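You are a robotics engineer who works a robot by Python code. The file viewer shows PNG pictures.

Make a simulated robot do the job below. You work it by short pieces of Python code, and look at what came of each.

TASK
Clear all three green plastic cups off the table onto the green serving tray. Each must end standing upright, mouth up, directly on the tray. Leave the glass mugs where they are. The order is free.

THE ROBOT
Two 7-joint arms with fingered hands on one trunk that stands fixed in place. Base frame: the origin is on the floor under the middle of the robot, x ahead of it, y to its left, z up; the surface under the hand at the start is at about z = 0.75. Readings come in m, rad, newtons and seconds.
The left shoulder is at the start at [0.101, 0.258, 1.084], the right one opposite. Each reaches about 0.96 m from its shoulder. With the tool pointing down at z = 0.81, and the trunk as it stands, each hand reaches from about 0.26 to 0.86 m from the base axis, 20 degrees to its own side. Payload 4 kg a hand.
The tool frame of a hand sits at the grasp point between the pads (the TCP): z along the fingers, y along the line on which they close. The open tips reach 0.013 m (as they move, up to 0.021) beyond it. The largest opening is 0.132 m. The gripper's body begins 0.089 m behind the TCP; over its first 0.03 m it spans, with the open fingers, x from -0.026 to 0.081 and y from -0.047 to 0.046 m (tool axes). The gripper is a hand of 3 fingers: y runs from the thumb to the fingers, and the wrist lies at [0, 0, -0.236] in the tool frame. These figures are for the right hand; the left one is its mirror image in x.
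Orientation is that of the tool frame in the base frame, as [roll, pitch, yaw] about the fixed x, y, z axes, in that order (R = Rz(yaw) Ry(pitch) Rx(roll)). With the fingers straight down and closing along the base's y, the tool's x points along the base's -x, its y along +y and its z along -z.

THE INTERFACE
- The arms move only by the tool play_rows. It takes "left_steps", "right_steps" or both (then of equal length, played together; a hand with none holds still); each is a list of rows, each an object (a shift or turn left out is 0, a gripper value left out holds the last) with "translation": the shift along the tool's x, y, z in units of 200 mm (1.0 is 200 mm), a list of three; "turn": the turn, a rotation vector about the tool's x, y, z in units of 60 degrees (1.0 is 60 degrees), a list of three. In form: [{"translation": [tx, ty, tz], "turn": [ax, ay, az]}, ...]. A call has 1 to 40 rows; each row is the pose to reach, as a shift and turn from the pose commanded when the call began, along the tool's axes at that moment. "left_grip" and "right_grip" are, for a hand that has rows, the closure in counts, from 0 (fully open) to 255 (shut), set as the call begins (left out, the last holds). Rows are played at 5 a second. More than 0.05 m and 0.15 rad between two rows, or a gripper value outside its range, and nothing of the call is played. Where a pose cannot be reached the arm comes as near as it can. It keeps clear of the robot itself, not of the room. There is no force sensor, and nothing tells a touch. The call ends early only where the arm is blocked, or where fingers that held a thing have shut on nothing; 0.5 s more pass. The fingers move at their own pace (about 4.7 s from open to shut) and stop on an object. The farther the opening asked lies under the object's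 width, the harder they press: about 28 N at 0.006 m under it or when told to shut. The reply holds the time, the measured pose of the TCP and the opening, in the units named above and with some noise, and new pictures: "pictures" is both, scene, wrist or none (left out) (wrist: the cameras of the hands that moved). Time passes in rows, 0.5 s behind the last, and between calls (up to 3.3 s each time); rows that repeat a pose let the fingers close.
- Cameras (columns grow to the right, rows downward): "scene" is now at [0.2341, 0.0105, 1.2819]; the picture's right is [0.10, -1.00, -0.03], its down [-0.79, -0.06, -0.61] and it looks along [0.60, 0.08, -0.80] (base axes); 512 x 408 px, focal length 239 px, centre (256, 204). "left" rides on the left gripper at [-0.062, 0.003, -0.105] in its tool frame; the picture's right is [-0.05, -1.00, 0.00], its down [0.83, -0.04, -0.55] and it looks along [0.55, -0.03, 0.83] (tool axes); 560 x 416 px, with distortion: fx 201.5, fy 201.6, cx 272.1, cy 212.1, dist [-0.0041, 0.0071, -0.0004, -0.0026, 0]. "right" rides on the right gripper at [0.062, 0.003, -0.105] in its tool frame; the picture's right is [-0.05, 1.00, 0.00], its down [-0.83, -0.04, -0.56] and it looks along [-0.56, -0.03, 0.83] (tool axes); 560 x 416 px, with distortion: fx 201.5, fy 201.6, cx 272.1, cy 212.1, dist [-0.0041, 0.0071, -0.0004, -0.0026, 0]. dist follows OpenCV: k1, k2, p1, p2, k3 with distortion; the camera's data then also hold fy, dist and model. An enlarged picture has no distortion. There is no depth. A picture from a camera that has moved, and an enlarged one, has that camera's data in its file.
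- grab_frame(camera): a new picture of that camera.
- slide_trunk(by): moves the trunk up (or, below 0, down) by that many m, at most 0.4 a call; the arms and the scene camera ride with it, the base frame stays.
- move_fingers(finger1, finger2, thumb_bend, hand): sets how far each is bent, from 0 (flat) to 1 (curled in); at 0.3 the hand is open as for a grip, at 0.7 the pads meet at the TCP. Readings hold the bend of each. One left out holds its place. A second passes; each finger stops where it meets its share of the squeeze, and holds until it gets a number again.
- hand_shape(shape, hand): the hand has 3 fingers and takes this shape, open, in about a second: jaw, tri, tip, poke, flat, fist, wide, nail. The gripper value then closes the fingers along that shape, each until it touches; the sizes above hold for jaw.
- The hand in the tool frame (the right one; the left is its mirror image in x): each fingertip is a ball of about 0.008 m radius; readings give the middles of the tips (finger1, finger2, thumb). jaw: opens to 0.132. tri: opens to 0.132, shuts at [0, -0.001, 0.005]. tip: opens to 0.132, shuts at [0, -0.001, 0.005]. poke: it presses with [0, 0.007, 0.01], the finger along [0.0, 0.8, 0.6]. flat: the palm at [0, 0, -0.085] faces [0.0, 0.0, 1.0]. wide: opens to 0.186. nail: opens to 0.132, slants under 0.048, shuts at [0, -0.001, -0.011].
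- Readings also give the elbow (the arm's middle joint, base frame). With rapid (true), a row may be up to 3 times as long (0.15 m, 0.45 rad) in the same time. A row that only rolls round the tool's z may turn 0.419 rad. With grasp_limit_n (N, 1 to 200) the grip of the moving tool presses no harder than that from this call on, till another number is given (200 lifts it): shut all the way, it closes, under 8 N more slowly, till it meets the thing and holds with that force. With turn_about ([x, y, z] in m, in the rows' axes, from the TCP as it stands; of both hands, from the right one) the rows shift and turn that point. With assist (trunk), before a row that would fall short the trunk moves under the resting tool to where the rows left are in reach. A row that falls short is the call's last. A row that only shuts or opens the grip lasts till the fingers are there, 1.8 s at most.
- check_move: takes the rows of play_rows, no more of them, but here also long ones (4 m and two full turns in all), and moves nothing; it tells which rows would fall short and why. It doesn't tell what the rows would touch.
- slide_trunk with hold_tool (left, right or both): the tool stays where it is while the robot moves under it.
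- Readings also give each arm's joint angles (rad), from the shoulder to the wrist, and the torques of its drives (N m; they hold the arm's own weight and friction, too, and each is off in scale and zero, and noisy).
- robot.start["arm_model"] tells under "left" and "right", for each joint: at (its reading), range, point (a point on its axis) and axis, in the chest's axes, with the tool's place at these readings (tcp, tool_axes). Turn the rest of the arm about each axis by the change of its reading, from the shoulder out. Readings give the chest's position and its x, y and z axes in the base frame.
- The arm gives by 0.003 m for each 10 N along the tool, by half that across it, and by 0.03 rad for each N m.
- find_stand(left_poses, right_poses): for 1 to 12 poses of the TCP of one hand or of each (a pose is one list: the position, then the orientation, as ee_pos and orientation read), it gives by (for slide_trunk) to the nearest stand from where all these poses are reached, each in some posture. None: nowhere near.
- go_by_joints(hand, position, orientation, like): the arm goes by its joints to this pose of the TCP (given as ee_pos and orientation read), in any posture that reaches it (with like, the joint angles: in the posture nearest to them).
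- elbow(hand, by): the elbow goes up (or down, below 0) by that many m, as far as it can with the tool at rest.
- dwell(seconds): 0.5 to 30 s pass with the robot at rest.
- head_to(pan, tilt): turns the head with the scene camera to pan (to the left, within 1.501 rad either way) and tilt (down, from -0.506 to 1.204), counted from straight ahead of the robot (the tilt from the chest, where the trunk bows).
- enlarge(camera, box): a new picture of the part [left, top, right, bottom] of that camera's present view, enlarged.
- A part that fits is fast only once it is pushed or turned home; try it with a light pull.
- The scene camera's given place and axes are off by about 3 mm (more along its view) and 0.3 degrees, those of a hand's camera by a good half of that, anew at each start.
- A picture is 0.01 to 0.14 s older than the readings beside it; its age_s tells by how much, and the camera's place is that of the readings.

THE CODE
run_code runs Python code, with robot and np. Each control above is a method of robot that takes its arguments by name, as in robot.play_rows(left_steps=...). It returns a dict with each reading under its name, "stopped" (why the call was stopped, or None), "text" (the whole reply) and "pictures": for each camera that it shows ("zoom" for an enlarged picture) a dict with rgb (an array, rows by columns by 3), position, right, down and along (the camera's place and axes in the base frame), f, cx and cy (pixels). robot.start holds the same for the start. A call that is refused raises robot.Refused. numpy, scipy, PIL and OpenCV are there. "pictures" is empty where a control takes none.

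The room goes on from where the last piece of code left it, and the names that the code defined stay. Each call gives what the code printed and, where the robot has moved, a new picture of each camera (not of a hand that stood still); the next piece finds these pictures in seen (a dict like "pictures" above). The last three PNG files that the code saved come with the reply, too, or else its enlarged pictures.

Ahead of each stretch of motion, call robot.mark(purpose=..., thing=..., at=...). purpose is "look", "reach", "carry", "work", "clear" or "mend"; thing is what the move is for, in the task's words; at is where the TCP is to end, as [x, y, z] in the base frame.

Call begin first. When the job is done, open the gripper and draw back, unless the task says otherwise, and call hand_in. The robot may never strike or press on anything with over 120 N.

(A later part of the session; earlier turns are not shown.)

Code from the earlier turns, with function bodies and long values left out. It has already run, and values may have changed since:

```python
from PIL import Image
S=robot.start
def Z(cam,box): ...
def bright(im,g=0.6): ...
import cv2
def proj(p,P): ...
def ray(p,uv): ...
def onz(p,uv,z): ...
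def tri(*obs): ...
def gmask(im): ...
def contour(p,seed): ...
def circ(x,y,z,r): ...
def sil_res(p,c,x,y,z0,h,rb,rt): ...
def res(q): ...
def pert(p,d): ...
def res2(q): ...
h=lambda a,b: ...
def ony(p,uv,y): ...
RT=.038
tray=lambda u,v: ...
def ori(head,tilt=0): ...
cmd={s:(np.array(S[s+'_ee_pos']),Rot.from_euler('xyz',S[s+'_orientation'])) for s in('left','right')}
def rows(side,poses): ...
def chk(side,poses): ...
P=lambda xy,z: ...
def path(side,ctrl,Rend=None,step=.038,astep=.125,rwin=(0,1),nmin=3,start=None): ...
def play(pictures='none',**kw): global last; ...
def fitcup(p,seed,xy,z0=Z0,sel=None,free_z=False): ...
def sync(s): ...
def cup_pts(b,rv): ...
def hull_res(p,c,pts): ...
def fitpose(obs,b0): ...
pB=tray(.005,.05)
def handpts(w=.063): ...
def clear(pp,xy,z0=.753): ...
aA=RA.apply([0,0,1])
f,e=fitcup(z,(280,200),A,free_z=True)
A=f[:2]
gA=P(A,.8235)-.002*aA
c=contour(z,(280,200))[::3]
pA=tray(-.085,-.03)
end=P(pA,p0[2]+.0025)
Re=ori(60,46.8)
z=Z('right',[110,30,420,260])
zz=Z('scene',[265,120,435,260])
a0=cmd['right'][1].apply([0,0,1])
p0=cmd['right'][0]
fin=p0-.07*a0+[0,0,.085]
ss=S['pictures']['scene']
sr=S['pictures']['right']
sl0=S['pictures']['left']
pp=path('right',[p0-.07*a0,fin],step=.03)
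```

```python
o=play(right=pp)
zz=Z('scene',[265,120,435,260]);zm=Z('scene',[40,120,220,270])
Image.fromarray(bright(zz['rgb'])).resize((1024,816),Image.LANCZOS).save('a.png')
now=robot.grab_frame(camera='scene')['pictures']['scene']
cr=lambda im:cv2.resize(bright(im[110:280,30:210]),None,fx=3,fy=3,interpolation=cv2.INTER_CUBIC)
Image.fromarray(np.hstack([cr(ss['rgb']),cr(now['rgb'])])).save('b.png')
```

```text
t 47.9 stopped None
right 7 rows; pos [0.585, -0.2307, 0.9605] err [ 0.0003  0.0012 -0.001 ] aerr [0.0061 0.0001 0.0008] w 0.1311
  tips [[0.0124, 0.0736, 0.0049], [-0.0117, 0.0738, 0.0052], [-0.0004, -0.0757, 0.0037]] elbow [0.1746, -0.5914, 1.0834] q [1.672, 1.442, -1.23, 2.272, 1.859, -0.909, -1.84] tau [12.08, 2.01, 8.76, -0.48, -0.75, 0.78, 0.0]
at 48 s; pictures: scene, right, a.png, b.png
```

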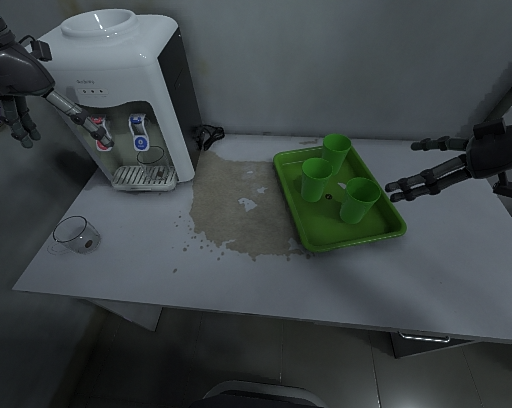

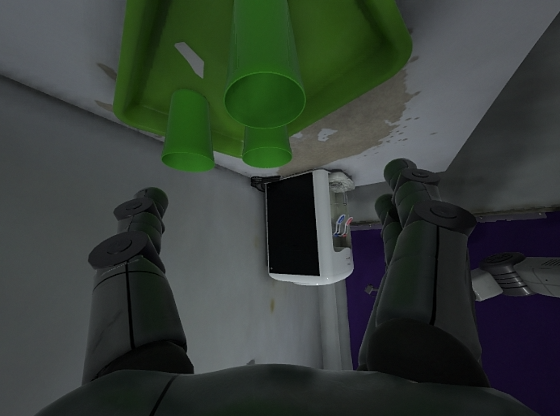

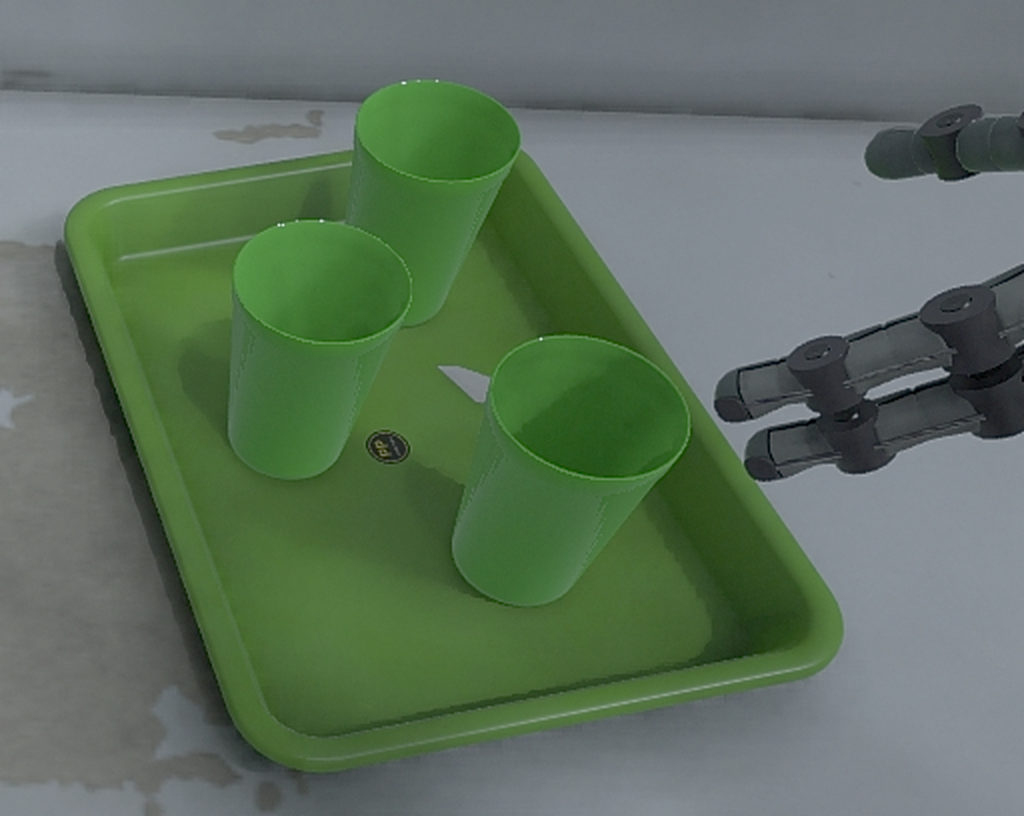

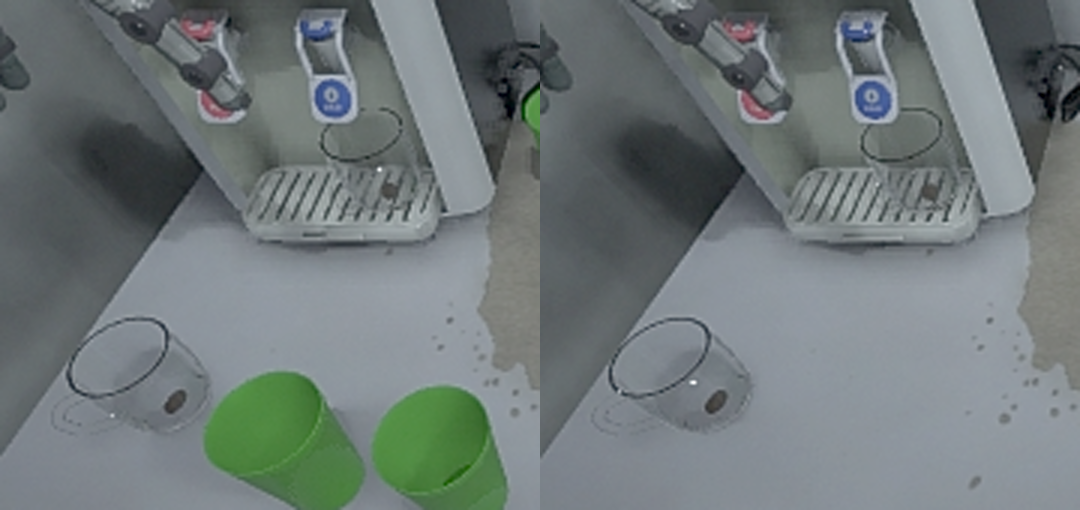

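Request:
hand_in()

```text
Handed in.
```

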